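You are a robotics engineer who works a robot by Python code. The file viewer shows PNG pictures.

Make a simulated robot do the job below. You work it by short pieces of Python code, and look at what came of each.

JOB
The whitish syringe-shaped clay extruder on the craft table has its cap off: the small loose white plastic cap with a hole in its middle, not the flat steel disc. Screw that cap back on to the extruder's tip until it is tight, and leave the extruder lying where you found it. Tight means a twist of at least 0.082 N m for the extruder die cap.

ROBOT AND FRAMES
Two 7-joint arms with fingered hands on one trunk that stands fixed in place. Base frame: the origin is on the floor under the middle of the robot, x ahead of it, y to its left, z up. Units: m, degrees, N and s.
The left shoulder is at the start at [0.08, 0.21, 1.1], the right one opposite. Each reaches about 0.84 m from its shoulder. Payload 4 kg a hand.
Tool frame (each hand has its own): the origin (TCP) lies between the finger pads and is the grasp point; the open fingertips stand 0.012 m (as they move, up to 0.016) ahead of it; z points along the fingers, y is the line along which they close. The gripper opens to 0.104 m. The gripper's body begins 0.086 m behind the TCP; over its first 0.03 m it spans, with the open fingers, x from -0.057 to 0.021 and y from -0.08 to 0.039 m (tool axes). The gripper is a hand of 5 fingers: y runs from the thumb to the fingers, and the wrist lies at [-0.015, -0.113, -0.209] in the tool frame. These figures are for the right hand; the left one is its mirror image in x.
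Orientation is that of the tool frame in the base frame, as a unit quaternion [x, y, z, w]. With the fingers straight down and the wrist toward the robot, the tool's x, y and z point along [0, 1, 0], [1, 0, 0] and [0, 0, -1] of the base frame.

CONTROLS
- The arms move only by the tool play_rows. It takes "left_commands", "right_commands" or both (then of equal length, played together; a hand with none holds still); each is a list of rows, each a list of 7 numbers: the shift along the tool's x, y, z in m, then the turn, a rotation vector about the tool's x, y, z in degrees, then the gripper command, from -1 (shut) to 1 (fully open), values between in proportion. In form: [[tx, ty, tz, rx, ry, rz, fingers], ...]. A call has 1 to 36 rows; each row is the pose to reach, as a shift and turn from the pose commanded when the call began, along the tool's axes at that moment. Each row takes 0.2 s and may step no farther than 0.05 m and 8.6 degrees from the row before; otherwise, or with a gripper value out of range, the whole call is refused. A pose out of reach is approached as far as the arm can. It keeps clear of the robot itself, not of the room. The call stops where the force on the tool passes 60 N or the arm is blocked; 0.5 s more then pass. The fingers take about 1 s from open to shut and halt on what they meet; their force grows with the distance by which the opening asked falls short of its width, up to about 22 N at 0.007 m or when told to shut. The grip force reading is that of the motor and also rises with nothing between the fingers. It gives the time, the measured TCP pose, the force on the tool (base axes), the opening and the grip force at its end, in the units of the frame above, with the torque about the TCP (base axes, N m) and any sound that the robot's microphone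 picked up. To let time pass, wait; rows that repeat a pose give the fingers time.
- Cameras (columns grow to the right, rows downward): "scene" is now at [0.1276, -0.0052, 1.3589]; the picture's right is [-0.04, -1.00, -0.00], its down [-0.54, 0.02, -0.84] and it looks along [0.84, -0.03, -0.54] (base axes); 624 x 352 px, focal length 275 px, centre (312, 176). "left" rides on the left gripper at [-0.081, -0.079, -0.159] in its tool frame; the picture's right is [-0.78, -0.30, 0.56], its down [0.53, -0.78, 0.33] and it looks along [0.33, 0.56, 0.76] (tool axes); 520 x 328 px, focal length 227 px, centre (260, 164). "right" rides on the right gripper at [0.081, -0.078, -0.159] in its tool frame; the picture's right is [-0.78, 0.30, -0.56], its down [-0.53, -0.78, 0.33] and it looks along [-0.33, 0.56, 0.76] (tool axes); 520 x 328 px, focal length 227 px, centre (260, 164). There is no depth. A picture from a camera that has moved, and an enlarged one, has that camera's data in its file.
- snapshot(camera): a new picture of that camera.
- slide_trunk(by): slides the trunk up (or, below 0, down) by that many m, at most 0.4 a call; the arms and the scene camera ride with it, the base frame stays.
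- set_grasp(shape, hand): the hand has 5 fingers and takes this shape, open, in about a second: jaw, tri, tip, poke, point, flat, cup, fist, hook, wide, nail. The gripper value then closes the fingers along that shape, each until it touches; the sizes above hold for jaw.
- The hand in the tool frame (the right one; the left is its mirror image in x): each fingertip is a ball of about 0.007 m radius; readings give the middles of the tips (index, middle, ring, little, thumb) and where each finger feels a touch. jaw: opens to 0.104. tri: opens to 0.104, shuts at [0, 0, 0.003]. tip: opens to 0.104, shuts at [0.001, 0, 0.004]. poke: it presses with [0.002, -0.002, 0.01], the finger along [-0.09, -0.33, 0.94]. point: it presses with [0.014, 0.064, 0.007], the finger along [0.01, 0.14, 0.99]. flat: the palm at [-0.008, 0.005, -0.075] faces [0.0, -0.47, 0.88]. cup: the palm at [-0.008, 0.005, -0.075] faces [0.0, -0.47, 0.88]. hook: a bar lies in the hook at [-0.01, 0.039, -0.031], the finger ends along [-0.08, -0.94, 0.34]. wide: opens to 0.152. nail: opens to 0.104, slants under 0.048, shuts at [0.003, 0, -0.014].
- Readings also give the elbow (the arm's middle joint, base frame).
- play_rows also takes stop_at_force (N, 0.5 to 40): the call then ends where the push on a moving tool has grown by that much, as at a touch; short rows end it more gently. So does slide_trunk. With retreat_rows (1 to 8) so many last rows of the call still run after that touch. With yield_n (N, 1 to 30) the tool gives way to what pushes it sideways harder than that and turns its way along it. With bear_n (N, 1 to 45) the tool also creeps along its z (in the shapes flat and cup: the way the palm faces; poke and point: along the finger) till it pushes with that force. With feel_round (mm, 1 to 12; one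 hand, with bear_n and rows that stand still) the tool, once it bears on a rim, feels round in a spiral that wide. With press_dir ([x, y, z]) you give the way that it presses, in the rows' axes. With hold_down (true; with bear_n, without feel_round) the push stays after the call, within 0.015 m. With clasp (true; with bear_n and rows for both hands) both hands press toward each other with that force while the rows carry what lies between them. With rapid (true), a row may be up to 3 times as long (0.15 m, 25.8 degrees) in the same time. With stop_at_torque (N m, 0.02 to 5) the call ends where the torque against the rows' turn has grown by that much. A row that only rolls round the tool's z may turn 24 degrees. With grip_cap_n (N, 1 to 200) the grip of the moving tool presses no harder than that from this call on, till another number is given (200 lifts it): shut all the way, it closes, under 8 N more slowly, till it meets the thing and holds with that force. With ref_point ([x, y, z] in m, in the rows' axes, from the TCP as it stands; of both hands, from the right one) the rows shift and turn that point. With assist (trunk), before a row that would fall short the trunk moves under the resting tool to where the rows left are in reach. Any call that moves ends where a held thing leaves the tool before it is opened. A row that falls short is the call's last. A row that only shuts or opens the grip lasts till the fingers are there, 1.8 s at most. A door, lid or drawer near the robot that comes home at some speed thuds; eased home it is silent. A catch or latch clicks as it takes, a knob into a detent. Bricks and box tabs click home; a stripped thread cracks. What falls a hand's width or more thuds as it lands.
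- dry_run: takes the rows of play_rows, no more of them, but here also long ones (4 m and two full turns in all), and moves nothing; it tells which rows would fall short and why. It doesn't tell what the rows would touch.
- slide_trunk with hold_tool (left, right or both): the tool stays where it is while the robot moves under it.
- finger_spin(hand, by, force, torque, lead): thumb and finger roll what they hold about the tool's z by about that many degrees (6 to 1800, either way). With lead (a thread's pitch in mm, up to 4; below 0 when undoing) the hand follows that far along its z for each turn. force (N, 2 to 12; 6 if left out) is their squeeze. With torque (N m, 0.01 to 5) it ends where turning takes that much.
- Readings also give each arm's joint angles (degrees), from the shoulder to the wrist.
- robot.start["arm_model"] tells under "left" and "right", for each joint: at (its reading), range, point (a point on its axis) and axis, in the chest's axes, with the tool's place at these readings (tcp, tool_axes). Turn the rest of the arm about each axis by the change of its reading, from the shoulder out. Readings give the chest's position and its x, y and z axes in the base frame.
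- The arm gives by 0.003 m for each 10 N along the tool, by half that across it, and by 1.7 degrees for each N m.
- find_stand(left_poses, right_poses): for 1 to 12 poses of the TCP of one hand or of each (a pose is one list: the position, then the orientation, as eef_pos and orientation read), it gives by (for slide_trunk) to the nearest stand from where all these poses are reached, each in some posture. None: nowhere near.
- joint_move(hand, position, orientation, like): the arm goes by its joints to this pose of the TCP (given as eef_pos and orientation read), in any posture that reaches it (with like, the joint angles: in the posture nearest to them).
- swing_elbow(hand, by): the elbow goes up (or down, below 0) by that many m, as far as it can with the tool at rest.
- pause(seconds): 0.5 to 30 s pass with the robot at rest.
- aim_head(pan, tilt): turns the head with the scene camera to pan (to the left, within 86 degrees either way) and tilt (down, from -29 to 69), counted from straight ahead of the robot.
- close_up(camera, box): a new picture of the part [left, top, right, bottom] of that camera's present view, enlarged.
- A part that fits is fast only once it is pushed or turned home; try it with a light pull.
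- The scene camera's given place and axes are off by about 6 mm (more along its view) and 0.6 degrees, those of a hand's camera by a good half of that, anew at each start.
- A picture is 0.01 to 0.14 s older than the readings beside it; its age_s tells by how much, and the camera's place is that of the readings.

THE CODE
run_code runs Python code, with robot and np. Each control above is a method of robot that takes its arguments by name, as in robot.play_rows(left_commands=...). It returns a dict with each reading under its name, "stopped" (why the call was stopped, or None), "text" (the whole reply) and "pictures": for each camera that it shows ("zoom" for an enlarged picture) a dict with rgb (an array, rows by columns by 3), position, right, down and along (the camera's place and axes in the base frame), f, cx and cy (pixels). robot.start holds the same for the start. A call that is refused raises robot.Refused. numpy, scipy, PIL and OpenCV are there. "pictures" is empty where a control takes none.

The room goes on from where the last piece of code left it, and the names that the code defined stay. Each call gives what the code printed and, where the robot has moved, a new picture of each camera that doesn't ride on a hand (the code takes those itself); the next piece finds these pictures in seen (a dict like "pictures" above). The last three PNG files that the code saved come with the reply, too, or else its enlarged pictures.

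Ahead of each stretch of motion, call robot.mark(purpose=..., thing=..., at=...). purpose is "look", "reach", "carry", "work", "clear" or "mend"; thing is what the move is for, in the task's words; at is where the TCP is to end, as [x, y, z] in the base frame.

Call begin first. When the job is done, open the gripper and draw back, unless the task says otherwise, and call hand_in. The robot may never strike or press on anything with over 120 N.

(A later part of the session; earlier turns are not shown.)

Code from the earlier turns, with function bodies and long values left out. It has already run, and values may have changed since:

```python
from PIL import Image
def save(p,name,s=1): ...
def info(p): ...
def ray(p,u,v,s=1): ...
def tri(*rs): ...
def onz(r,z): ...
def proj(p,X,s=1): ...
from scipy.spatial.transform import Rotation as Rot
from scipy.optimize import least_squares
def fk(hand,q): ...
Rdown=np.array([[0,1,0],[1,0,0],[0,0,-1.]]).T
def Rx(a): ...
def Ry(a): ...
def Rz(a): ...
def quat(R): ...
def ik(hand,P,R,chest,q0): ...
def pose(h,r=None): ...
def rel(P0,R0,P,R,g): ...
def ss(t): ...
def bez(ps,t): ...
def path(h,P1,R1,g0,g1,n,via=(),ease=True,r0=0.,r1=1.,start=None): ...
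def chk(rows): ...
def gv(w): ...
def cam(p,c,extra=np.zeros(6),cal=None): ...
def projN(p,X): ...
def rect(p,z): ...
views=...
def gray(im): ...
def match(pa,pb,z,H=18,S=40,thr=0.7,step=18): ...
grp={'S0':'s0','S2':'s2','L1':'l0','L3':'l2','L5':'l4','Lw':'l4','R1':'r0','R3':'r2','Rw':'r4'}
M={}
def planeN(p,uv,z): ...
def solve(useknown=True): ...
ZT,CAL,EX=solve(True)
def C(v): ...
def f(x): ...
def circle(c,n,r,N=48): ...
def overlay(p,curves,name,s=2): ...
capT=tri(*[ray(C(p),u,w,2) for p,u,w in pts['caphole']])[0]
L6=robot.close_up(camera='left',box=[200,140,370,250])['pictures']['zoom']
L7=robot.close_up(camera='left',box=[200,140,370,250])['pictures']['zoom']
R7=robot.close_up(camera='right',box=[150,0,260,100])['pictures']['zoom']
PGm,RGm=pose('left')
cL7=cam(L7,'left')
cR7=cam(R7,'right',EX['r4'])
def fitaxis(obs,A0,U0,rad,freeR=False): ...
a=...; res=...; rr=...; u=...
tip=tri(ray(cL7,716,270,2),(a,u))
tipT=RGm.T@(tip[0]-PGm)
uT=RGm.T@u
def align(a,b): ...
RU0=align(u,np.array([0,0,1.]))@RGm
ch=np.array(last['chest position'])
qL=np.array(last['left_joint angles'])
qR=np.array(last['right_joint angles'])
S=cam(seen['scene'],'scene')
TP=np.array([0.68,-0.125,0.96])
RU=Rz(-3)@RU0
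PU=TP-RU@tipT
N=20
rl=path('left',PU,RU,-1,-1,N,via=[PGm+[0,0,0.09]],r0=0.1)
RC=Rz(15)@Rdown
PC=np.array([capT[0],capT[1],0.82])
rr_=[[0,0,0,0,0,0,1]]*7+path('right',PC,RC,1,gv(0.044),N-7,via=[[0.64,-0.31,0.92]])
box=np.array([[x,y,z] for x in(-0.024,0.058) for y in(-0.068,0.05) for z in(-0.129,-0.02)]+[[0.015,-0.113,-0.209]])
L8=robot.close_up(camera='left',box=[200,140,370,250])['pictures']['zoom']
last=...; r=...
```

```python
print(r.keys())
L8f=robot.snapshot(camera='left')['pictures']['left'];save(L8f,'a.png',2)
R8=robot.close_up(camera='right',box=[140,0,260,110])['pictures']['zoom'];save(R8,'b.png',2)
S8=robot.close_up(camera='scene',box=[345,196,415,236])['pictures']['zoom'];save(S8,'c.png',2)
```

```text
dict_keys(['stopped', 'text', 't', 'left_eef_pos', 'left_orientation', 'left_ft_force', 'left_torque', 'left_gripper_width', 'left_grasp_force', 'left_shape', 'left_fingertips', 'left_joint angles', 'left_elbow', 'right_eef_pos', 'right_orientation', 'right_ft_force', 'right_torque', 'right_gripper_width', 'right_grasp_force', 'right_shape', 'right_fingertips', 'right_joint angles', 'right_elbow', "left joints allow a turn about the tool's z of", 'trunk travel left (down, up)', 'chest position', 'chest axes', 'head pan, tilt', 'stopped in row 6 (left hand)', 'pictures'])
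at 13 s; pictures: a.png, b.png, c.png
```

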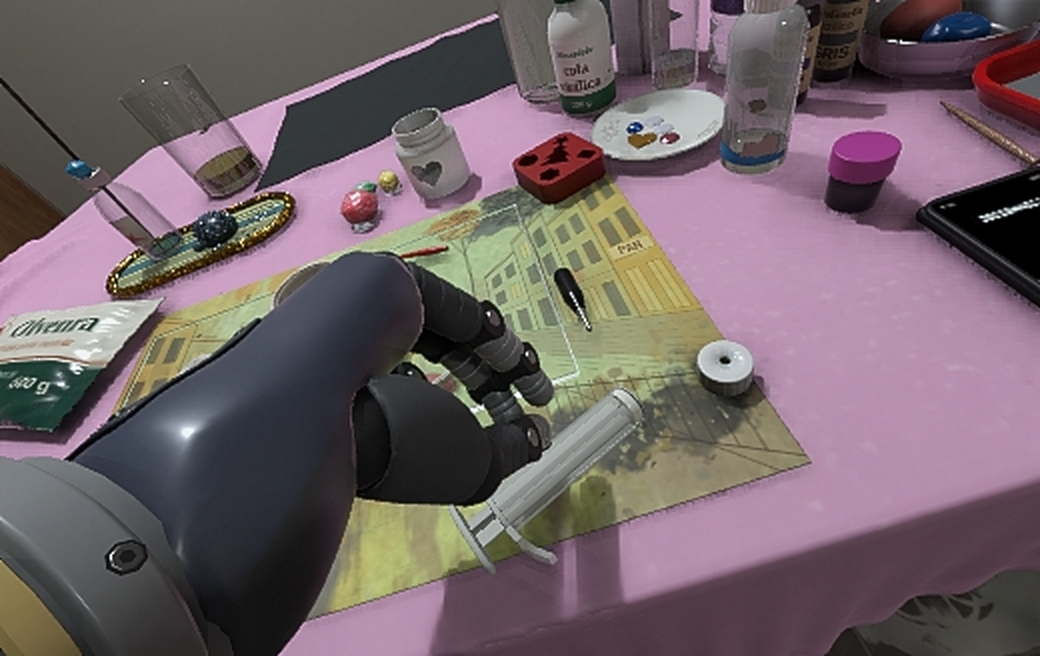

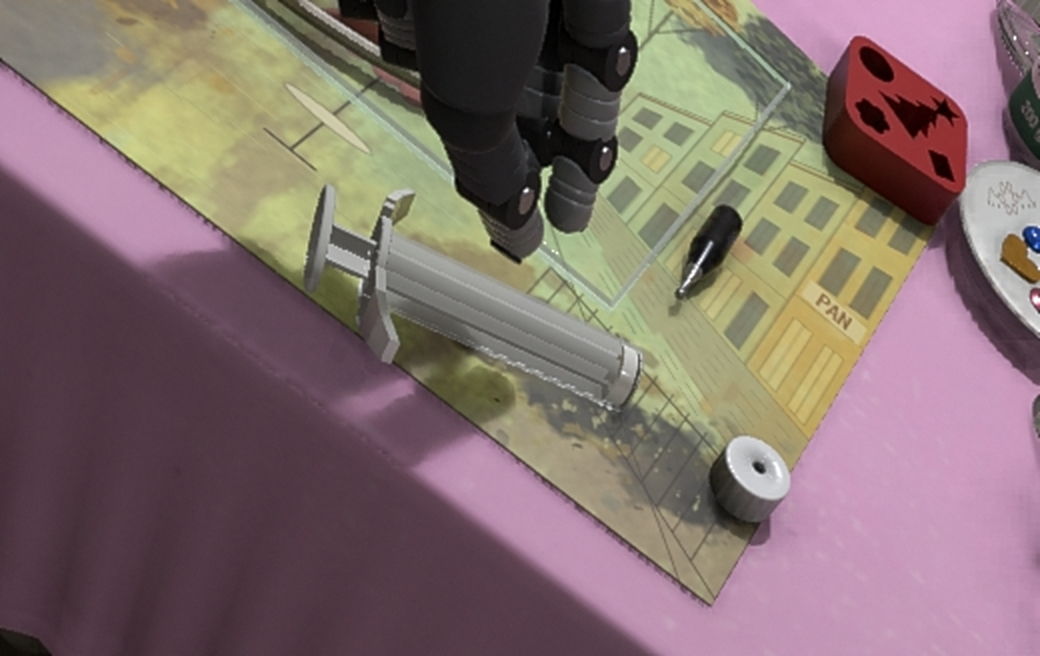

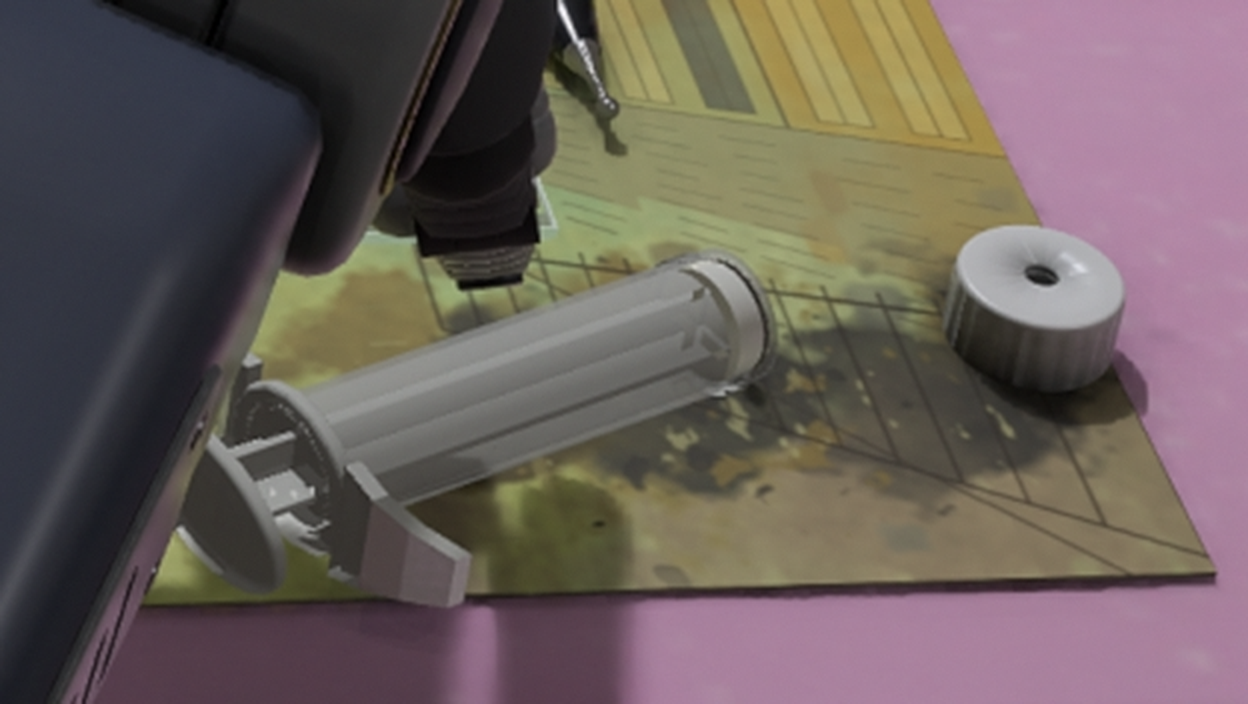

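```python
for n,(a_,b_) in {'iDIP':((378,192),(553,252)),'iPIP':((271,79),(584,165)),'tIP':((429,535),(451,333))}.items():
    X,e=tri(ray(cL7,*a_,2),ray(cR7,*b_,2));print(n,RGm.T@(X-PGm),e)
print('barrel in tool',tipT-uT*0.049)
views['L6']=(L6,'left');grp['L6']='l6'
views['L7']=(L7,'left');grp['L7']='l7'
views['L8']=(L8,'left');grp['L8']='l8'
views['R8']=(R8,'right');grp['R8']='r8'
views['S8']=(S8,'scene');grp['S8']='s8'
for b in ['L6','L7','L8','R8','S8']:
    m=match(C('R1'),cam(*views[b]),ZT,S=15)
    if m is not None:M[('R1',b)]=m
    print(b,None if m is None else len(m[0]))
solve(False);ZT,CAL,EX=solve(True)
a,u,rr,res=fitaxis([(C('L8'),[(470,479),(600,365),(470,649),(700,452)]),(C('R8'),[(410,240),(600,332),(420,320),(580,391)]),(C('S8'),[(330,384),(650,268),(430,492),(700,402)])],np.array([0.68,-0.2,0.774]),[0.4,-0.9,0],0.0103,True)
print(a,u,rr,res,np.degrees(np.arctan2(u[0],-u[1])))
print(tri(ray(C('R8'),632,376,2),(a,u)),tri(ray(C('R8'),378,268,2),(a,u)))
print('near wing',tri(ray(C('R8'),390,348,2),ray(C('S8'),459,577,2)),'disc',tri(ray(C('R8'),320,238,2),ray(C('S8'),232,510,2)))
```

```text
iDIP [-0.0161  0.0233 -0.0135] [0.0003, 0.0003]
iPIP [-0.0208  0.0272 -0.0417] [0.0004, 0.0004]
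tIP [-0.0109 -0.0267 -0.0224] [0.0004, 0.0004]
barrel in tool [-0.     -0.0002  0.0024]
L6 132
L7 137
L8 183
R8 336
S8 140
z 0.7620734888111184 +- 2.3501391057934216 cost 64.51533191822975 5194
scene [ 0.4709 -2.0156  3.306   2.873   3.4894 -1.    ] [2.1 2.  2.4 1.5 2.1 1.7]
left [-0.6112 -1.155   1.1317 -2.5939 -1.2614  5.3704] [1.6 1.8 2.4 1.6 1.2 1.7]
right [ 1.1624  2.1151  0.8949  0.0926 -4.3183 -6.4272] [1.7 2.1 1.9 1.3 1.4 1.7]
z 0.7632005701443765 +- 1.5755469664773891 cost 66.01772878057132 5206
scene [-0.2644 -3.4743  4.3718  2.9568  3.3406 -0.7796] [1.6 1.4 1.9 1.6 2.  1.7]
left [-2.0709 -2.2801  1.4958 -2.6286 -1.4902  5.6502] [0.6 0.7 2.  1.5 1.2 1.6]
right [ 1.2799  0.1332  0.8797  0.2213 -4.4162 -6.2264] [1.  1.  1.5 1.2 1.3 1.7]
[ 0.6811 -0.1995  0.7743] [ 0.4217 -0.906  -0.0371] 0.00989950592921712 [-0.3  0.4 -0.2  0.2 -0.1 -0.4 -0.4 -0.5 -0.3  0.7  0.   0.9 -0.1 -0.
  0.  -0.  -0. ] 24.95747763518641
(array([ 0.6956, -0.2297,  0.7736]), [0.0007, 0.0007]) (array([ 0.6608, -0.1568,  0.7757]), [0.0005, 0.0005])
near wing (array([ 0.6363, -0.174 ,  0.7765]), [0.0001, 0.0001]) disc (array([ 0.6487, -0.1433,  0.7803]), [0.001, 0.001])
at 13 s; pictures: none, as the robot has not moved
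```

```python
ch=np.array(last['chest position']);qL=np.array(last['left_joint angles'])
P0,R0_=pose('left')
def RH(yaw,roll,pitch): return Rz(yaw)@Ry(-pitch)@Rx(-roll)@Rdown
for P,cands in [([0.6755,-0.187,0.776],[(25,20,10),(25,25,10),(25,28,8),(22,22,10),(20,20,10),(25,30,5)]),
                ([0.675,-0.15,0.771],[(0,7,0),(-5,7,0),(-5,4,0),(-5,0,0)]),
                ([0.675,-0.14,0.771],[(0,5,0),(0,0,0)]),
                ([0.683,-0.185,0.775],[(0,5,10),(0,5,14),(-5,5,10),(0,7,8)])]:
    for c in cands:
        R=RH(*c);q,e,er=ik('left',np.array(P),R,ch,qL)
        t=robot.dry_run(left_commands=[rel(P0,R0_,np.array(P),R,0)])['text'].split('\n')[0]
        print(P,c,q.round(0),round(e,1),t[:150])
```

```text
[0.6755, -0.187, 0.776] (25, 20, 10) [-42.  71.  -0.  27. -38. -63.  79.] 0.0 every row is in reach
[0.6755, -0.187, 0.776] (25, 25, 10) [-42.  66.   2.  35. -38. -61.  78.] 0.0 every row is in reach
[0.6755, -0.187, 0.776] (25, 28, 8) [-41.  64.   5.  37. -36. -60.  77.] 0.0 every row is in reach
[0.6755, -0.187, 0.776] (22, 22, 10) [-41.  67.   2.  33. -36. -61.  74.] 0.0 every row is in reach
[0.6755, -0.187, 0.776] (20, 20, 10) [-41.  68.   2.  32. -36. -61.  71.] 0.0 every row is in reach
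[0.6755, -0.187, 0.776] (25, 30, 5) [-41.  64.   7.  38. -33. -59.  75.] 0.0 every row is in reach
[0.675, -0.15, 0.771] (0, 7, 0) [-35.  75.   6.  25. -21. -65.  37.] 0.0 every row is in reach
[0.675, -0.15, 0.771] (-5, 7, 0) [-34.  74.   7.  26. -18. -64.  30.] 0.0 every row is in reach
[0.675, -0.15, 0.771] (-5, 4, 0) [-35.  76.   6.  23. -20. -65.  31.] 0.0 every row is in reach
[0.675, -0.15, 0.771] (-5, 0, 0) [-35.  79.   4.  17. -23. -64.  32.] 0.0 every row is in reach
[0.675, -0.14, 0.771] (0, 5, 0) [-35.  75.   6.  26. -22. -67.  36.] 0.0 every row is in reach
[0.675, -0.14, 0.771] (0, 0, 0) [-35.  79.   3.  18. -25. -67.  37.] 0.0 every row is in reach
[0.683, -0.185, 0.775] (0, 5, 10) [-39.  75.   1.  21. -29. -58.  46.] 0.0 every row is in reach
[0.683, -0.185, 0.775] (0, 5, 14) [-39.  71.  -0.  27. -31. -57.  48.] 0.0 every row is in reach
[0.683, -0.185, 0.775] (-5, 5, 10) [-38.  73.   2.  25. -25. -56.  38.] 0.0 every row is in reach
[0.683, -0.185, 0.775] (0, 7, 8) [-38.  76.   2.  21. -27. -58.  45.] 0.0 every row is in reach
at 13 s; pictures: scene
```

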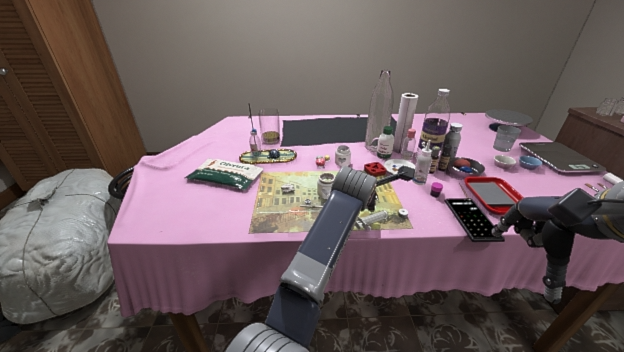

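```python
for P,cands in [([0.674,-0.184,0.772],[(25,12,5),(25,14,4),(25,16,0),(25,10,10),(25,12,8),(20,10,6),(20,12,4),(18,8,8),(15,8,6),(25,15,7)])]:
    for c in cands:
        R=RH(*c);q,e,er=ik('left',np.array(P),R,ch,qL)
        t=robot.dry_run(left_commands=[rel(P0,R0_,np.array(P),R,0)])['text'].split('\n')[0]
        print(P,c,q.round(0),round(e,1),t[:200])
```

```text
[0.674, -0.184, 0.772] (25, 12, 5) [-41.  85.  -4.   2. -33. -63.  80.] 1.1 every row is in reach
[0.674, -0.184, 0.772] (25, 14, 4) [-41.  82.  -2.   8. -33. -64.  79.] 0.0 every row is in reach
[0.674, -0.184, 0.772] (25, 16, 0) [-39.  82.   1.   9. -30. -64.  76.] 0.0 every row is in reach
[0.674, -0.184, 0.772] (25, 10, 10) [-43.  84.  -7.   2. -37. -63.  83.] 1.7 every row is in reach
[0.674, -0.184, 0.772] (25, 12, 8) [-42.  83.  -6.   5. -35. -64.  81.] 0.0 every row is in reach
[0.674, -0.184, 0.772] (20, 10, 6) [-41.  83.  -4.   5. -33. -62.  74.] 0.0 every row is in reach
[0.674, -0.184, 0.772] (20, 12, 4) [-40.  81.  -1.  10. -32. -63.  72.] 0.0 every row is in reach
[0.674, -0.184, 0.772] (18, 8, 8) [-41.  83.  -5.   6. -34. -62.  72.] 0.0 every row is in reach
[0.674, -0.184, 0.772] (15, 8, 6) [-40.  82.  -2.   8. -32. -62.  67.] 0.0 every row is in reach
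[0.674, -0.184, 0.772] (25, 15, 7) [-41.  78.  -2.  15. -36. -65.  79.] 0.0 every row is in reach
at 13 s; pictures: scene
```

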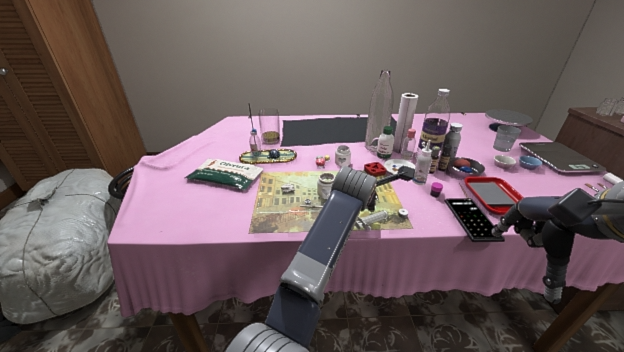

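```python
RG2=RH(23,14,4.5);PG2=np.array([0.6745,-0.1852,0.774])
robot.mark(purpose='mend',thing='clay extruder',at=PG2.tolist())
rows=path('left',PG2-RG2[:,2]*0.024,RG2,-0.6,gv(0.038),6,via=[[0.676,-0.180,0.808]])
for k in range(6): rows[k][6]=[-0.6,gv(0.038)][min(k,1)]
print(chk(rows))
r=robot.play_rows(left_commands=rows);last=r;print(pose('left')[0],r['left_gripper_width'],r['left_joint angles'],r['stopped'])
L9=robot.close_up(camera='left',box=[200,140,370,270])['pictures']['zoom'];save(L9,'a.png',2)
R9=robot.close_up(camera='right',box=[140,0,260,110])['pictures']['zoom'];save(R9,'b.png',2)
```

```text
(np.float64(0.0036), np.float64(4.59))
[ 0.6706 -0.1809  0.7955] 0.0356 [-41.1, 78.7, 3.3, 20.1, -36.0, -68.9, 71.0] None
at 15 s; pictures: scene, a.png, b.png
```

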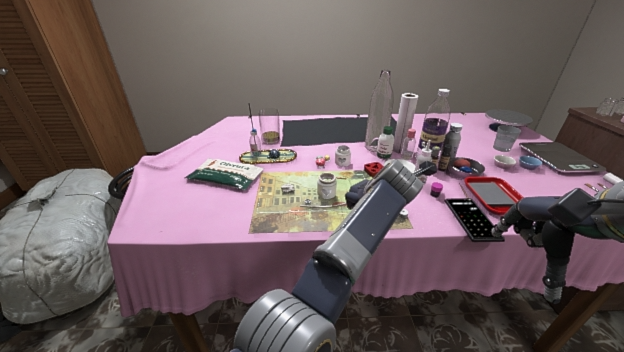

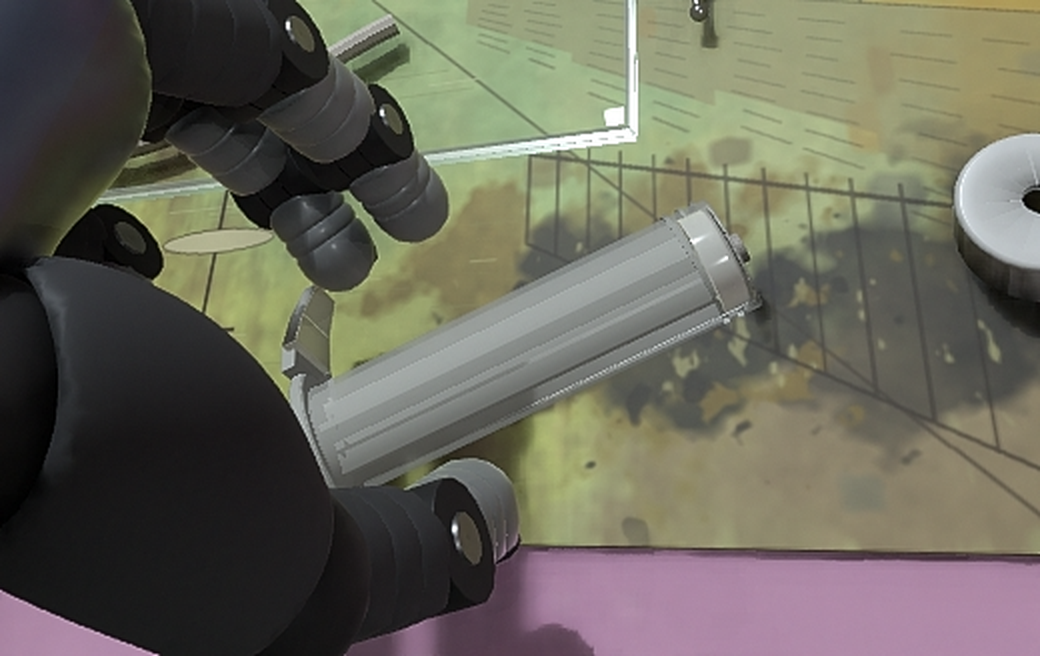

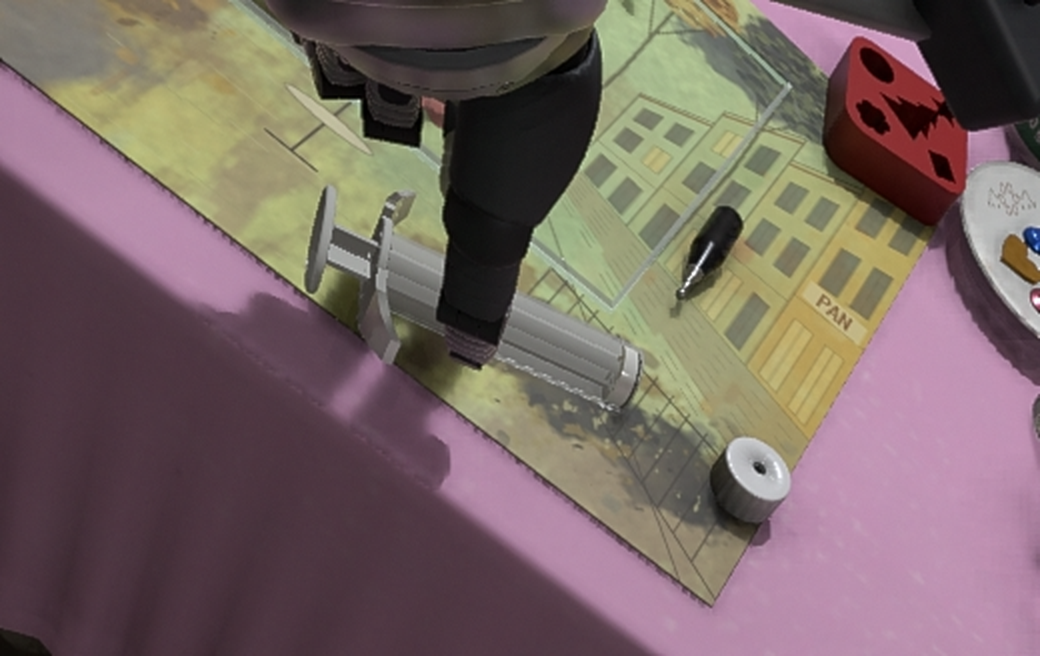

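```python
Pt=np.array([0.6750,-0.1858,0.768])
rows=path('left',Pt,RG2,gv(0.038),gv(0.034),10,via=[[0.6745,-0.1845,0.780]],ease=False)
r=robot.play_rows(left_commands=rows,stop_at_force=2.0);last=r;print(r['text'])
P,R=pose('left');print(P+np.array(r['left_fingertips'])@R.T)
L10=robot.close_up(camera='left',box=[200,140,370,270])['pictures']['zoom'];save(L10,'a.png',2)
R10=robot.close_up(camera='right',box=[160,30,240,90])['pictures']['zoom'];save(R10,'b.png',2)
```

```text
t: 17.3
left_eef_pos: [0.6752, -0.1847, 0.7754]
left_orientation: [0.552, 0.824, -0.033, 0.123]
left_ft_force: [-0.4, 0.5, 0.0]
left_torque: [-0.01, 0.02, 0.0]
left_gripper_width: 0.0344
left_grasp_force: 0.1
left_shape: tri
left_fingertips: [[-0.0089, 0.0248, 0.0043], [0.0091, 0.0252, 0.0048], [0.0244, -0.0074, -0.0552], [0.0365, -0.0077, -0.0622], [-0.0001, -0.0255, 0.0031]]
left_joint angles: [-40.9, 79.8, 2.6, 13.9, -36.5, -64.8, 74.1]
left_elbow: [0.2994, 0.0206, 0.9269]
right_eef_pos: [0.4006, -0.3317, 0.9321]
right_orientation: [0.707, 0.707, 0.0, -0.001]
right_ft_force: [-0.2, -0.1, 0.2]
right_torque: [-0.02, 0.01, -0.02]
right_gripper_width: 0.104
right_grasp_force: 0.0
right_shape: tip
right_fingertips: [[-0.0002, 0.0579, 0.0017], [-0.0089, -0.0031, -0.0466], [-0.0258, -0.0068, -0.0551], [-0.0357, -0.0077, -0.062], [0.0006, -0.0597, 0.0018]]
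right_joint angles: [67.5, 72.0, -34.8, 116.3, 70.1, -115.4, 24.5]
right_elbow: [0.1775, -0.4733, 0.8934]
left joints allow a turn about the tool's z of: [90.0, 0.0]
trunk travel left (down, up): [-0.376, 0.464]
chest position: [0.0033, -0.0021, 1.0014]
chest axes: [[1.0, 0.0, -0.0026], [0.0, 1.0, 0.0019], [0.0026, -0.0019, 1.0]]
head pan, tilt: [-2.2, 32.7]
stopped in row 9 (left hand): the force on the tool changed by as much as was asked; the commanded pose now lies on the row's line, as far along as the tool got
[[ 0.7019 -0.1839  0.7754]
 [ 0.6959 -0.1676  0.7706]
 [ 0.6504 -0.1551  0.8224]
 [ 0.6446 -0.1429  0.8262]
 [ 0.6523 -0.1953  0.7703]]
at 17 s; pictures: scene, a.png, b.png
```

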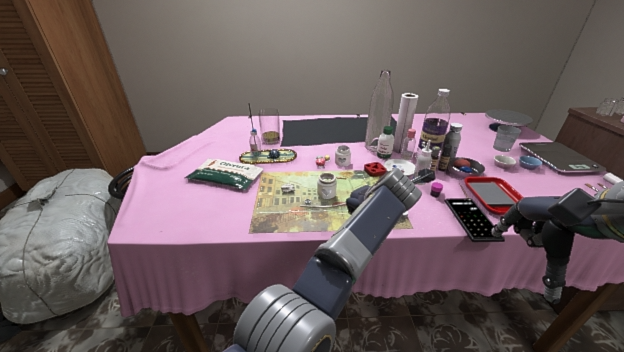

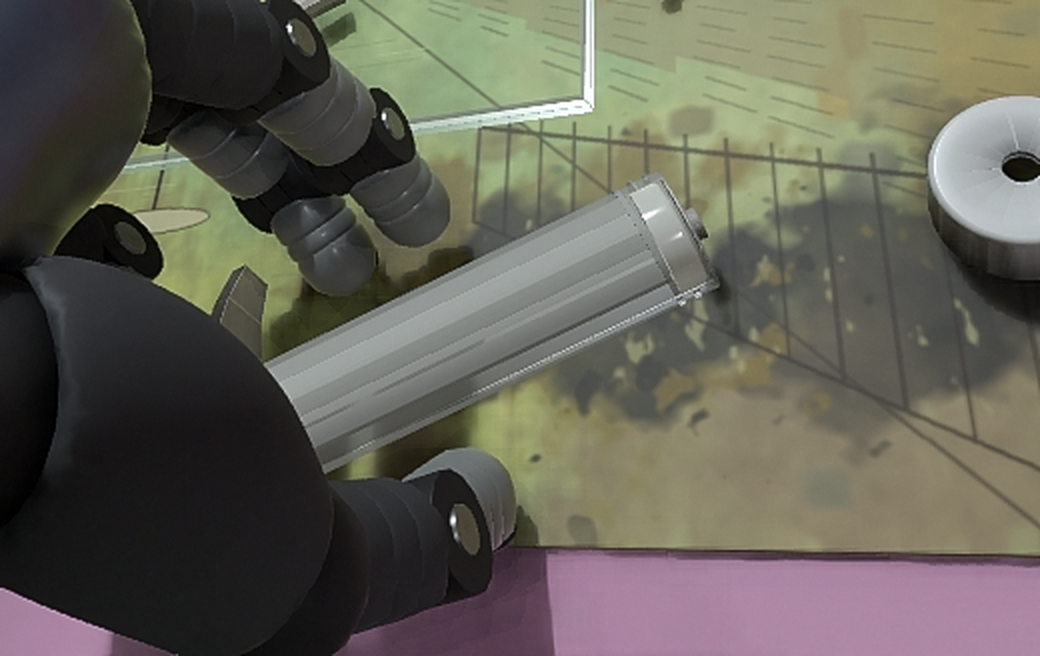

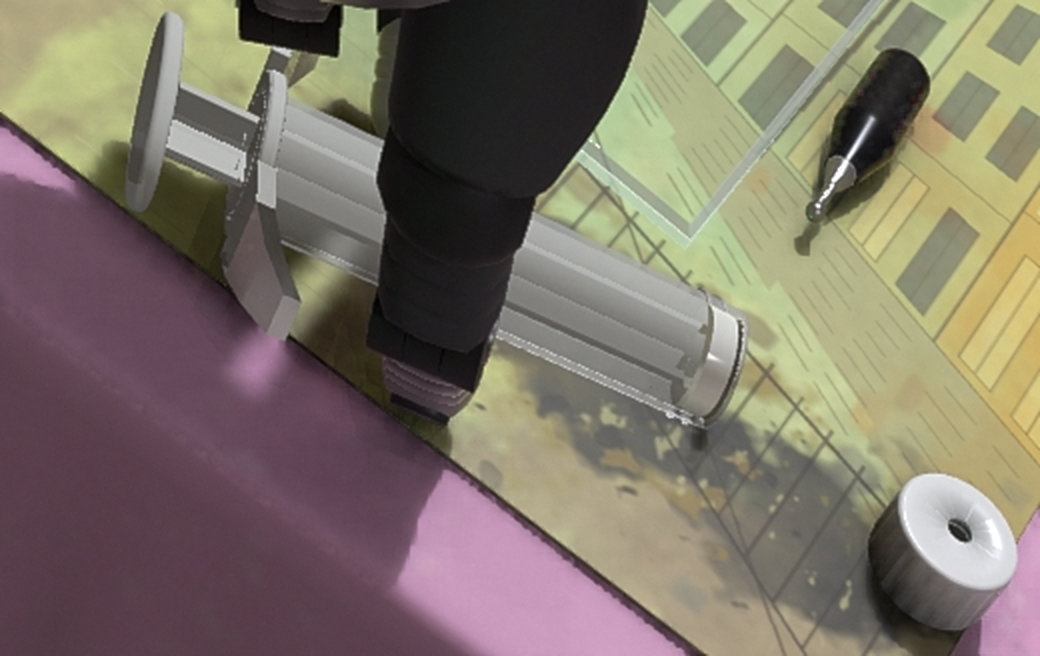

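```python
rows=[[0,0,0.001,0,0,0,gv(0.028)],[0,0,0.002,0,0,0,gv(0.024)],[0,0,0.002,0,0,0,gv(0.024)],[0,0,0.002,0,0,0,gv(0.024)],[0,0,0.002,0,0,0,-1],[0,0,0.002,0,0,0,-1]]
r=robot.play_rows(left_commands=rows,bear_n=3,grip_cap_n=16);last=r;print(r['text'])
P,R=pose('left');print(P+np.array(r['left_fingertips'])@R.T)
L11=robot.close_up(camera='left',box=[200,140,370,270])['pictures']['zoom'];save(L11,'a.png',2)
R11=robot.close_up(camera='right',box=[160,30,240,90])['pictures']['zoom'];save(R11,'b.png',2)
```

```text
t: 19.7
left_eef_pos: [0.6769, -0.1865, 0.7736]
left_orientation: [0.552, 0.824, -0.033, 0.124]
left_ft_force: [-0.6, 0.1, 2.5]
left_mean force: [-0.23, 0.18, 3.3]
left_torque: [-0.02, -0.03, 0.02]
left_gripper_width: 0.0217
left_grasp_force: 16.3
left_shape: tri
left_fingertips: [[-0.0085, 0.0171, 0.0039], [0.0095, 0.0172, 0.0032], [0.026, -0.0056, -0.0651], [0.0373, -0.0051, -0.0703], [-0.0015, -0.0137, 0.0013]]
left_touch: [[-0.0088, 0.0135, 0.0044], [0.0097, 0.013, 0.0022], -, -, [-0.0007, -0.0094, 0.0024]]
left_joint angles: [-40.8, 80.5, 2.4, 11.8, -36.8, -63.6, 75.1]
left_elbow: [0.3027, 0.0199, 0.9323]
right_eef_pos: [0.4004, -0.3316, 0.9323]
right_orientation: [0.707, 0.707, 0.0, -0.001]
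right_ft_force: [-0.6, -0.4, 0.1]
right_mean force: [0.1, 0.07, 0.02]
right_torque: [-0.02, 0.0, 0.03]
right_gripper_width: 0.104
right_grasp_force: 0.0
right_shape: tip
right_fingertips: [[-0.0002, 0.0579, 0.0017], [-0.0089, -0.0031, -0.0466], [-0.0258, -0.0068, -0.0551], [-0.0357, -0.0077, -0.062], [0.0006, -0.0597, 0.0018]]
right_joint angles: [67.5, 72.0, -34.8, 116.3, 70.0, -115.4, 24.5]
right_elbow: [0.1775, -0.4733, 0.8934]
left joints allow a turn about the tool's z of: [90.0, 0.0]
trunk travel left (down, up): [-0.376, 0.464]
chest position: [0.0029, -0.002, 1.0015]
chest axes: [[1.0, 0.0, -0.0022], [0.0, 1.0, 0.0018], [0.0022, -0.0018, 1.0]]
head pan, tilt: [-2.2, 32.7]
[[ 0.6963 -0.1883  0.7733]
 [ 0.6898 -0.1719  0.7696]
 [ 0.6515 -0.1528  0.8298]
 [ 0.647  -0.1414  0.8322]
 [ 0.6651 -0.1934  0.7716]]
at 20 s; pictures: scene, a.png, b.png
```

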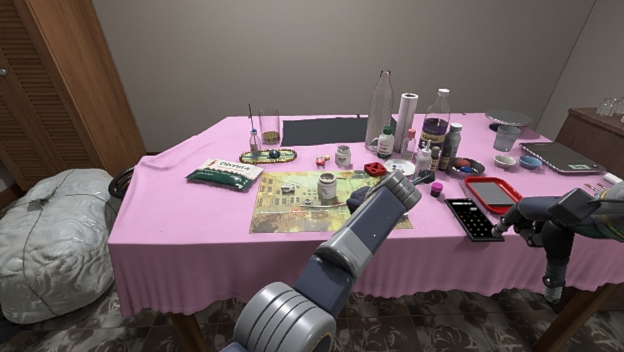

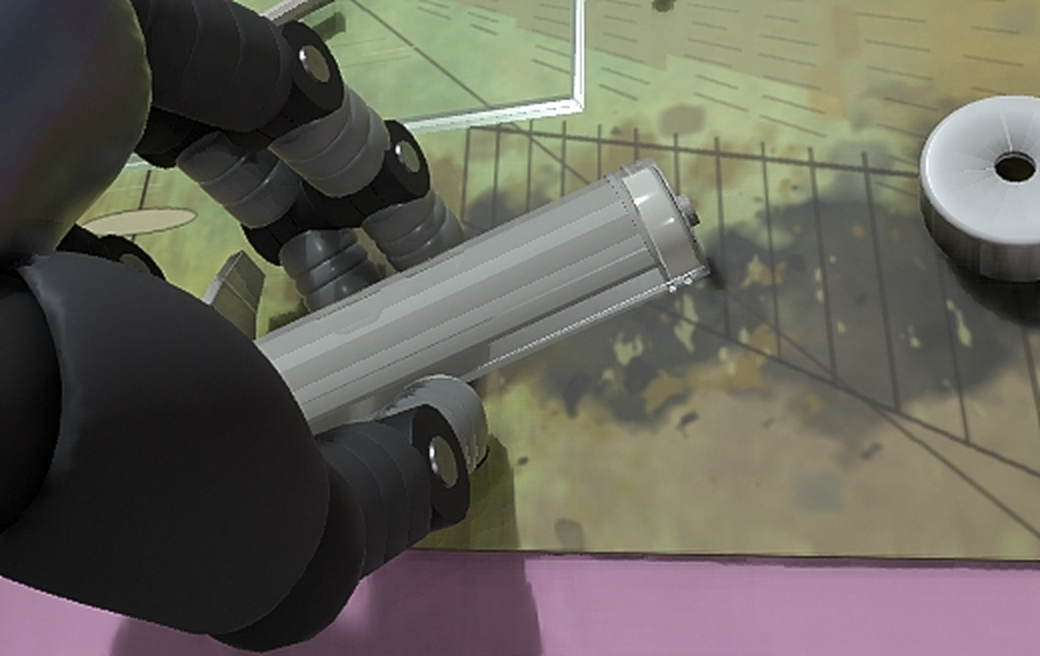

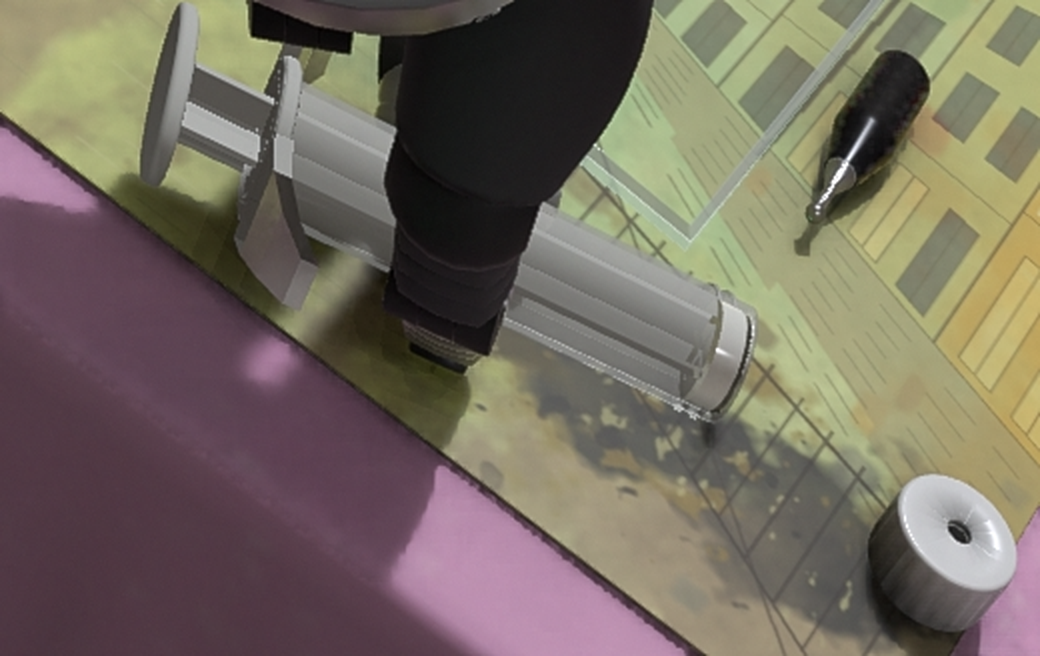

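```python
PGm,RGm=pose('left')
a,u,rr,res=fitaxis([(cam(L11,'left'),[(270,334),(480,231),(610,175),(340,431),(500,362),(660,294)]),(cam(R11,'right',EX['r8']),[(320,90),(570,212),(700,277),(320,241),(520,330),(660,395)])],np.array([0.682,-0.2,0.774]),[0.4,-0.9,0],0.0101,True)
print(a,u,rr,res)
tip=tri(ray(cam(L11,'left'),684,213,2),(a,u))[0]
tipT=RGm.T@(tip-PGm);uT=RGm.T@u;print(tipT,uT,tipT-uT*tipT[0]/uT[0])
robot.mark(purpose='carry',thing='clay extruder',at=[0.68,-0.123,0.91])
rows=path('left',PGm+[-0.003,0.003,0.012],RGm,-1,-1,3,ease=False)
r=robot.play_rows(left_commands=rows);last=r;print(r['text'])
L12=robot.close_up(camera='left',box=[200,140,370,270])['pictures']['zoom'];save(L12,'a.png',2)
R12=robot.close_up(camera='right',box=[160,25,240,85])['pictures']['zoom'];save(R12,'b.png',2)
```

```text
[ 0.6825 -0.1998  0.7765] [ 0.368  -0.9298  0.0081] 0.01022405404928048 [-0.6  0.3 -0.2 -0.4 -0.2  0.1  0.3  0.3  0.   0.3 -0.   0.1  0.   0.1
  0.1 -0.   0. ]
[-0.0472 -0.0007  0.0084] [-0.9725 -0.0228  0.2317] [ 0.      0.0004 -0.0028]
t: 20.7
left_eef_pos: [0.6717, -0.1837, 0.7838]
left_orientation: [0.552, 0.824, -0.033, 0.123]
left_ft_force: [-0.5, 0.0, -0.3]
left_torque: [-0.03, -0.01, 0.0]
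left_gripper_width: 0.0211
left_grasp_force: 15.9
left_shape: tri
left_fingertips: [[-0.0085, 0.0171, 0.0039], [0.0095, 0.0172, 0.0032], [0.026, -0.0056, -0.0651], [0.0369, -0.0054, -0.0718], [-0.0005, -0.0133, 0.0006]]
left_touch: [[-0.0091, 0.012, 0.004], [0.0083, 0.0129, 0.001], -, -, [0.0003, -0.008, 0.0014]]
left_joint angles: [-41.0, 79.0, 2.8, 16.9, -36.1, -66.6, 72.7]
left_elbow: [0.2974, 0.0192, 0.9237]
right_eef_pos: [0.4006, -0.3317, 0.9323]
right_orientation: [0.707, 0.707, 0.0, -0.001]
right_ft_force: [-0.4, 0.0, -0.3]
right_torque: [0.0, 0.01, 0.02]
right_gripper_width: 0.104
right_grasp_force: 0.1
right_shape: tip
right_fingertips: [[-0.0002, 0.0579, 0.0017], [-0.0089, -0.0031, -0.0466], [-0.0258, -0.0068, -0.0551], [-0.0357, -0.0077, -0.062], [0.0006, -0.0597, 0.0018]]
right_joint angles: [67.5, 72.1, -34.8, 116.3, 70.1, -115.4, 24.6]
right_elbow: [0.1775, -0.4733, 0.8934]
left joints allow a turn about the tool's z of: [100.0, 0.0]
trunk travel left (down, up): [-0.376, 0.464]
chest position: [0.0034, -0.0021, 1.0015]
chest axes: [[1.0, 0.0, -0.0027], [0.0, 1.0, 0.0019], [0.0027, -0.0019, 1.0]]
head pan, tilt: [-2.2, 32.7]
at 21 s; pictures: scene, a.png, b.png
```

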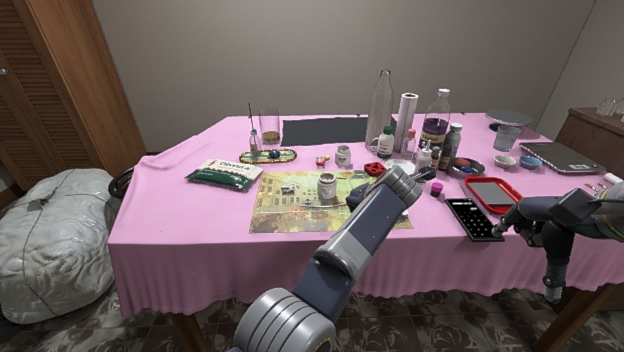

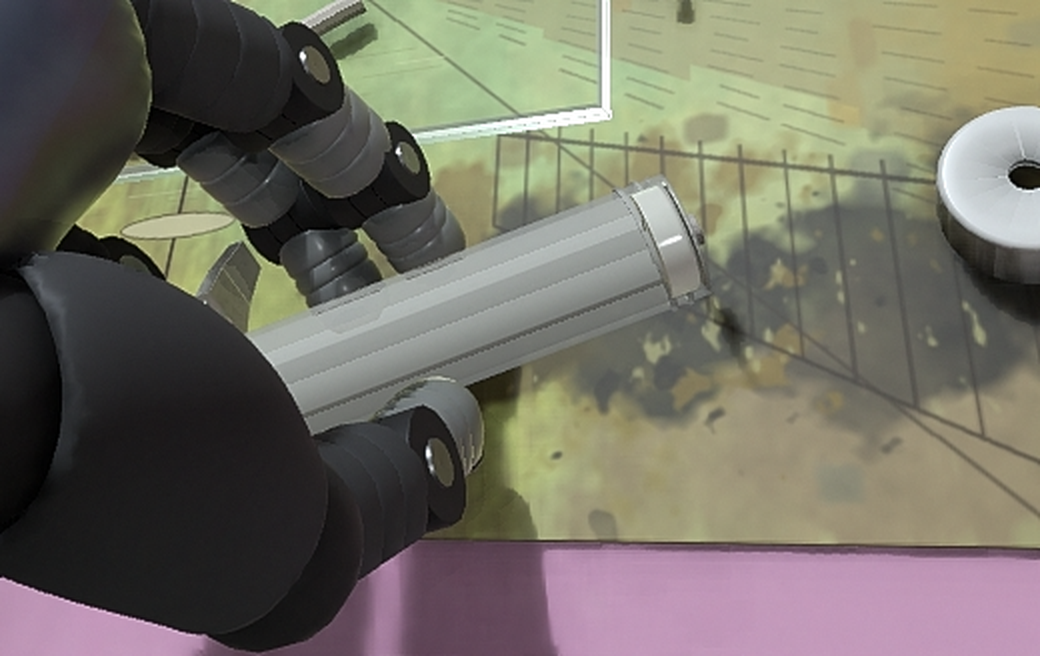

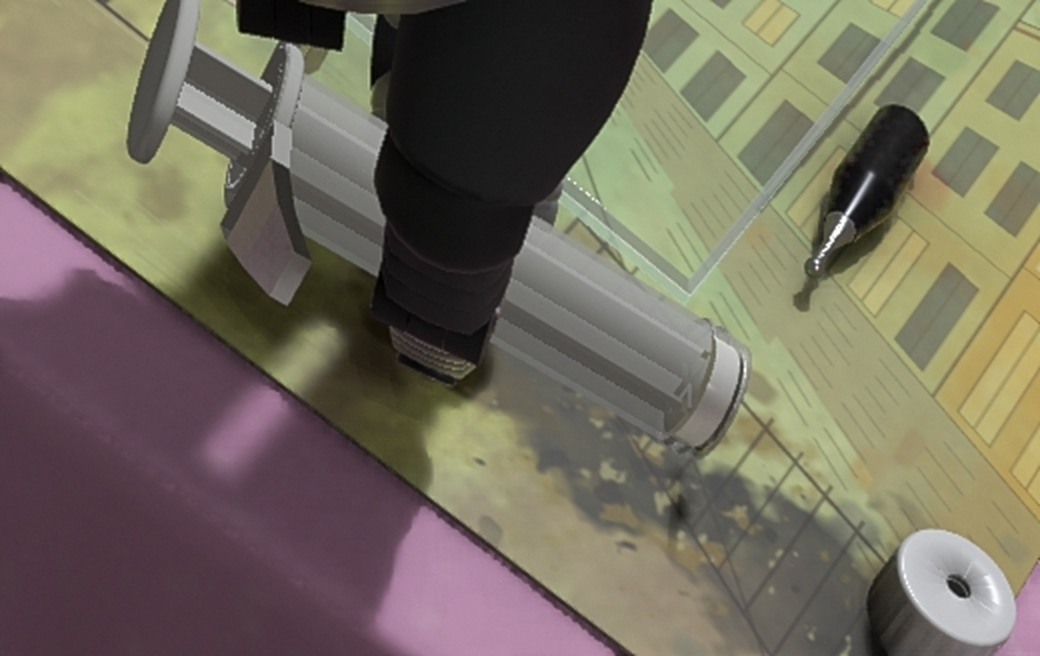

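```python
P,R=pose('left')
a,u,rr,res=fitaxis([(cam(L12,'left'),[(260,329),(480,241),(610,193),(330,435),(500,372),(660,312)]),(cam(R12,'right',EX['r8']),[(320,91),(570,235),(700,309),(320,249),(520,355),(660,436)])],np.array([0.678,-0.197,0.784]),[0.4,-0.9,0],0.0101,True)
print(a,u,rr,res)
tip=tri(ray(cam(L12,'left'),690,235,2),(a,u))[0]
tipT=R.T@(tip-P);uT=R.T@u;print(tipT,uT,tipT-uT*tipT[0]/uT[0])
r=robot.pause(seconds=1.0);last=r;print(r['t'],r['left_gripper_width'],r['left_touch'],r['left_fingertips'])
L13=robot.close_up(camera='left',box=[200,140,370,270])['pictures']['zoom'];save(L13,'a.png',2)
Image.fromarray(np.dstack([L12['rgb'][...,1],L13['rgb'][...,1],L13['rgb'][...,1]]).astype(np.uint8)).resize((1040,656)).save('b.png')
```

```text
[ 0.6798 -0.1962  0.7835] [ 0.3378 -0.9397 -0.0523] 0.010477311841224619 [-0.1  0.2 -0.2 -0.   0.  -0.1 -0.1  0.   0.2  0.  -0.3  0.4 -0.1  0.1
 -0.  -0.1  0. ]
[-0.0454  0.0003  0.0135] [-0.9565 -0.0591  0.2856] [ 0.      0.0031 -0.    ]
21.7 0.021 [[-0.0081, 0.0124, 0.0039], [0.0081, 0.011, 0.0016], None, None, [-0.0004, -0.0071, 0.0005]] [[-0.0085, 0.0171, 0.0039], [0.0095, 0.0172, 0.0032], [0.026, -0.0056, -0.0651], [0.0369, -0.0054, -0.0718], [-0.0005, -0.0133, 0.0006]]
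at 22 s; pictures: scene, a.png, b.png
```

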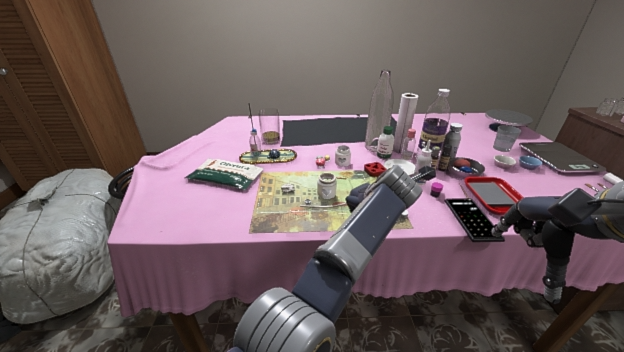

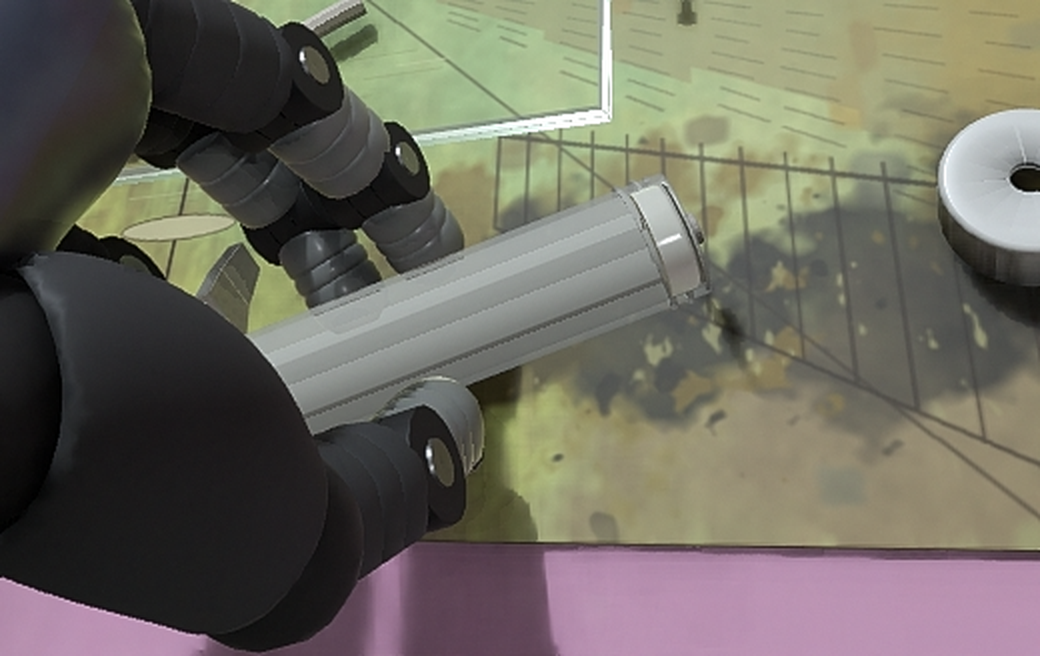

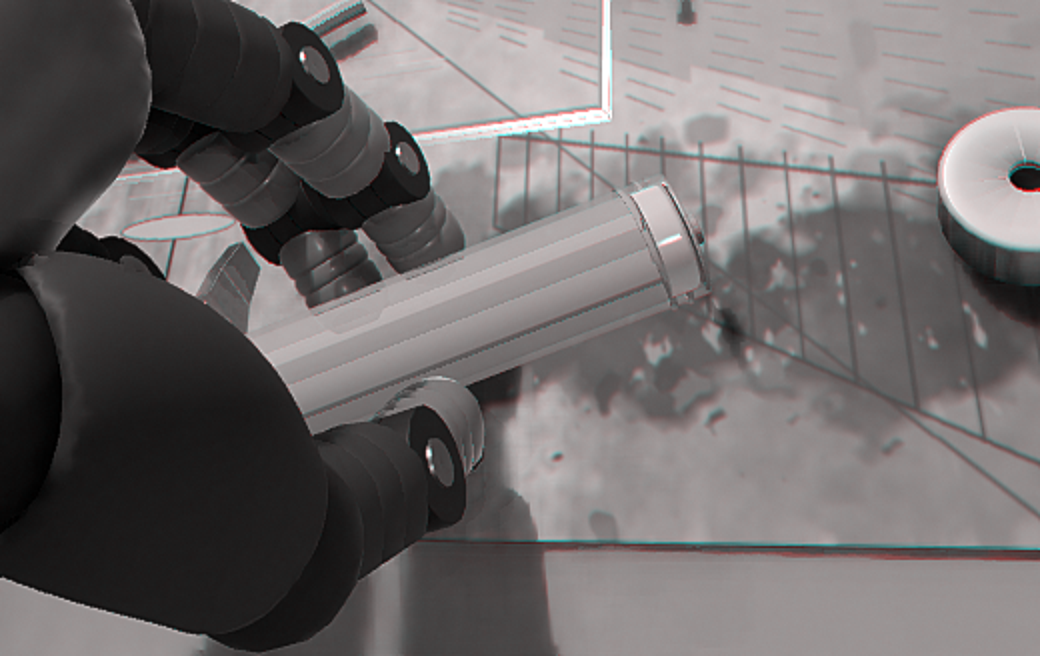

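```python
P,R=pose('left')
uT=np.array([-0.957,-0.045,0.287]);uT/=np.linalg.norm(uT);tipT=np.array([-0.046,0.0,0.0128])
RU=align(R@uT,np.array([0,0,1.]))@R
hd=np.degrees(np.arctan2(RU[1,2],RU[0,2]));RU=Rz(-82-hd)@RU
TP=np.array([0.685,-0.13,0.955]);PU=TP-RU@tipT
print(hd,RU,PU)
rl=path('left',PU,RU,-1,-1,20,via=[P+[0,0.01,0.085]],r0=0.05);print(chk(rl))
for row in rl[::3]+[rl[-1]]:
    P_=P+R@row[:3];R_=R@Rot.from_rotvec(row[3:6],degrees=True).as_matrix()
    W=P_+box@R_.T;print(P_,W[:8,2].min().round(3),W[8],(P_+R_@(tipT-uT*0.098))[2].round(3))
t=robot.dry_run(left_commands=rl)['text'];print(t)
if t.startswith('every row'):
    robot.mark(purpose='carry',thing='clay extruder',at=PU.tolist())
    r=robot.play_rows(left_commands=rl);last=r;print(r['text'])
    L14=robot.close_up(camera='left',box=[200,140,370,270])['pictures']['zoom'];save(L14,'a.png',2)
    c=proj(seen['scene'],TP-[0,0,0.04])
    S14=robot.close_up(camera='scene',box=[int(c[0]-55),int(c[1]-35),int(c[0]+55),int(c[1]+35)])['pictures']['zoom'];save(S14,'b.png',2)
    R14=robot.snapshot(camera='right')['pictures']['right'];save(R14,'c.png',2)
```

```text
-64.09422791268872 [[-0.0066  0.9911  0.1333]
 [-0.2904  0.1257 -0.9486]
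 [-0.9569 -0.045   0.287 ]] [ 0.683  -0.1312  0.9073]
(np.float64(0.0087), np.float64(6.19))
[ 0.6719 -0.183   0.7889] 0.789 [ 0.528  -0.1736  0.9784] 0.793
[ 0.6722 -0.1798  0.8089] 0.801 [ 0.5225 -0.1349  0.9884] 0.804
[ 0.673  -0.1741  0.8331] 0.811 [ 0.5168 -0.077   0.9843] 0.814
[ 0.6747 -0.1655  0.8574] 0.817 [ 0.516  -0.0213  0.9609] 0.825
[ 0.6771 -0.1548  0.8785] 0.825 [0.5212 0.0198 0.9222] 0.836
[ 0.6799 -0.1434  0.8946] 0.83 [0.5306 0.0415 0.8798] 0.846
[ 0.6824 -0.1336  0.9051] 0.815 [0.5405 0.0482 0.8459] 0.855
[ 0.683  -0.1312  0.9073] 0.813 [0.543  0.0485 0.8381] 0.857
every row is in reach
left fingertips at the last pose, as now bent (base frame): [[0.701, -0.129, 0.915], [0.701, -0.133, 0.898], [0.669, -0.076, 0.864], [0.668, -0.074, 0.851], [0.671, -0.133, 0.907]]
t: 26.1
left_eef_pos: [0.683, -0.1296, 0.9056]
left_orientation: [0.378, 0.459, -0.541, 0.595]
left_ft_force: [0.2, -0.6, -1.0]
left_torque: [0.0, -0.02, -0.01]
left_gripper_width: 0.0204
left_grasp_force: 15.6
left_shape: tri
left_fingertips: [[-0.0077, 0.0168, 0.0031], [0.0089, 0.0161, 0.003], [0.026, -0.0056, -0.0651], [0.0369, -0.0054, -0.0718], [0.0012, -0.013, 0.0019]]
left_touch: [[-0.0083, 0.0119, 0.0043], [0.0095, 0.0122, 0.0011], -, -, [0.0001, -0.0094, 0.0008]]
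left_joint angles: [-33.4, 46.6, 30.3, 55.1, 79.2, -34.9, 7.6]
left_elbow: [0.2469, 0.0876, 0.7818]
right_eef_pos: [0.4006, -0.3317, 0.9322]
right_orientation: [0.707, 0.707, 0.0, -0.001]
right_ft_force: [-0.3, 0.1, 0.7]
right_torque: [-0.02, -0.02, -0.04]
right_gripper_width: 0.104
right_grasp_force: 0.0
right_shape: tip
right_fingertips: [[-0.0002, 0.0579, 0.0017], [-0.0089, -0.0031, -0.0466], [-0.0258, -0.0068, -0.0551], [-0.0357, -0.0077, -0.062], [0.0006, -0.0597, 0.0018]]
right_joint angles: [67.5, 72.0, -34.8, 116.3, 70.1, -115.3, 24.5]
right_elbow: [0.1748, -0.4696, 0.8952]
left joints allow a turn about the tool's z of: [0.0, -100.0]
trunk travel left (down, up): [-0.376, 0.464]
chest position: [0.0033, -0.0017, 1.0015]
chest axes: [[1.0, 0.0, -0.0026], [0.0, 1.0, 0.0015], [0.0026, -0.0015, 1.0]]
head pan, tilt: [-2.2, 32.7]
at 26 s; pictures: scene, a.png, b.png, c.png
```

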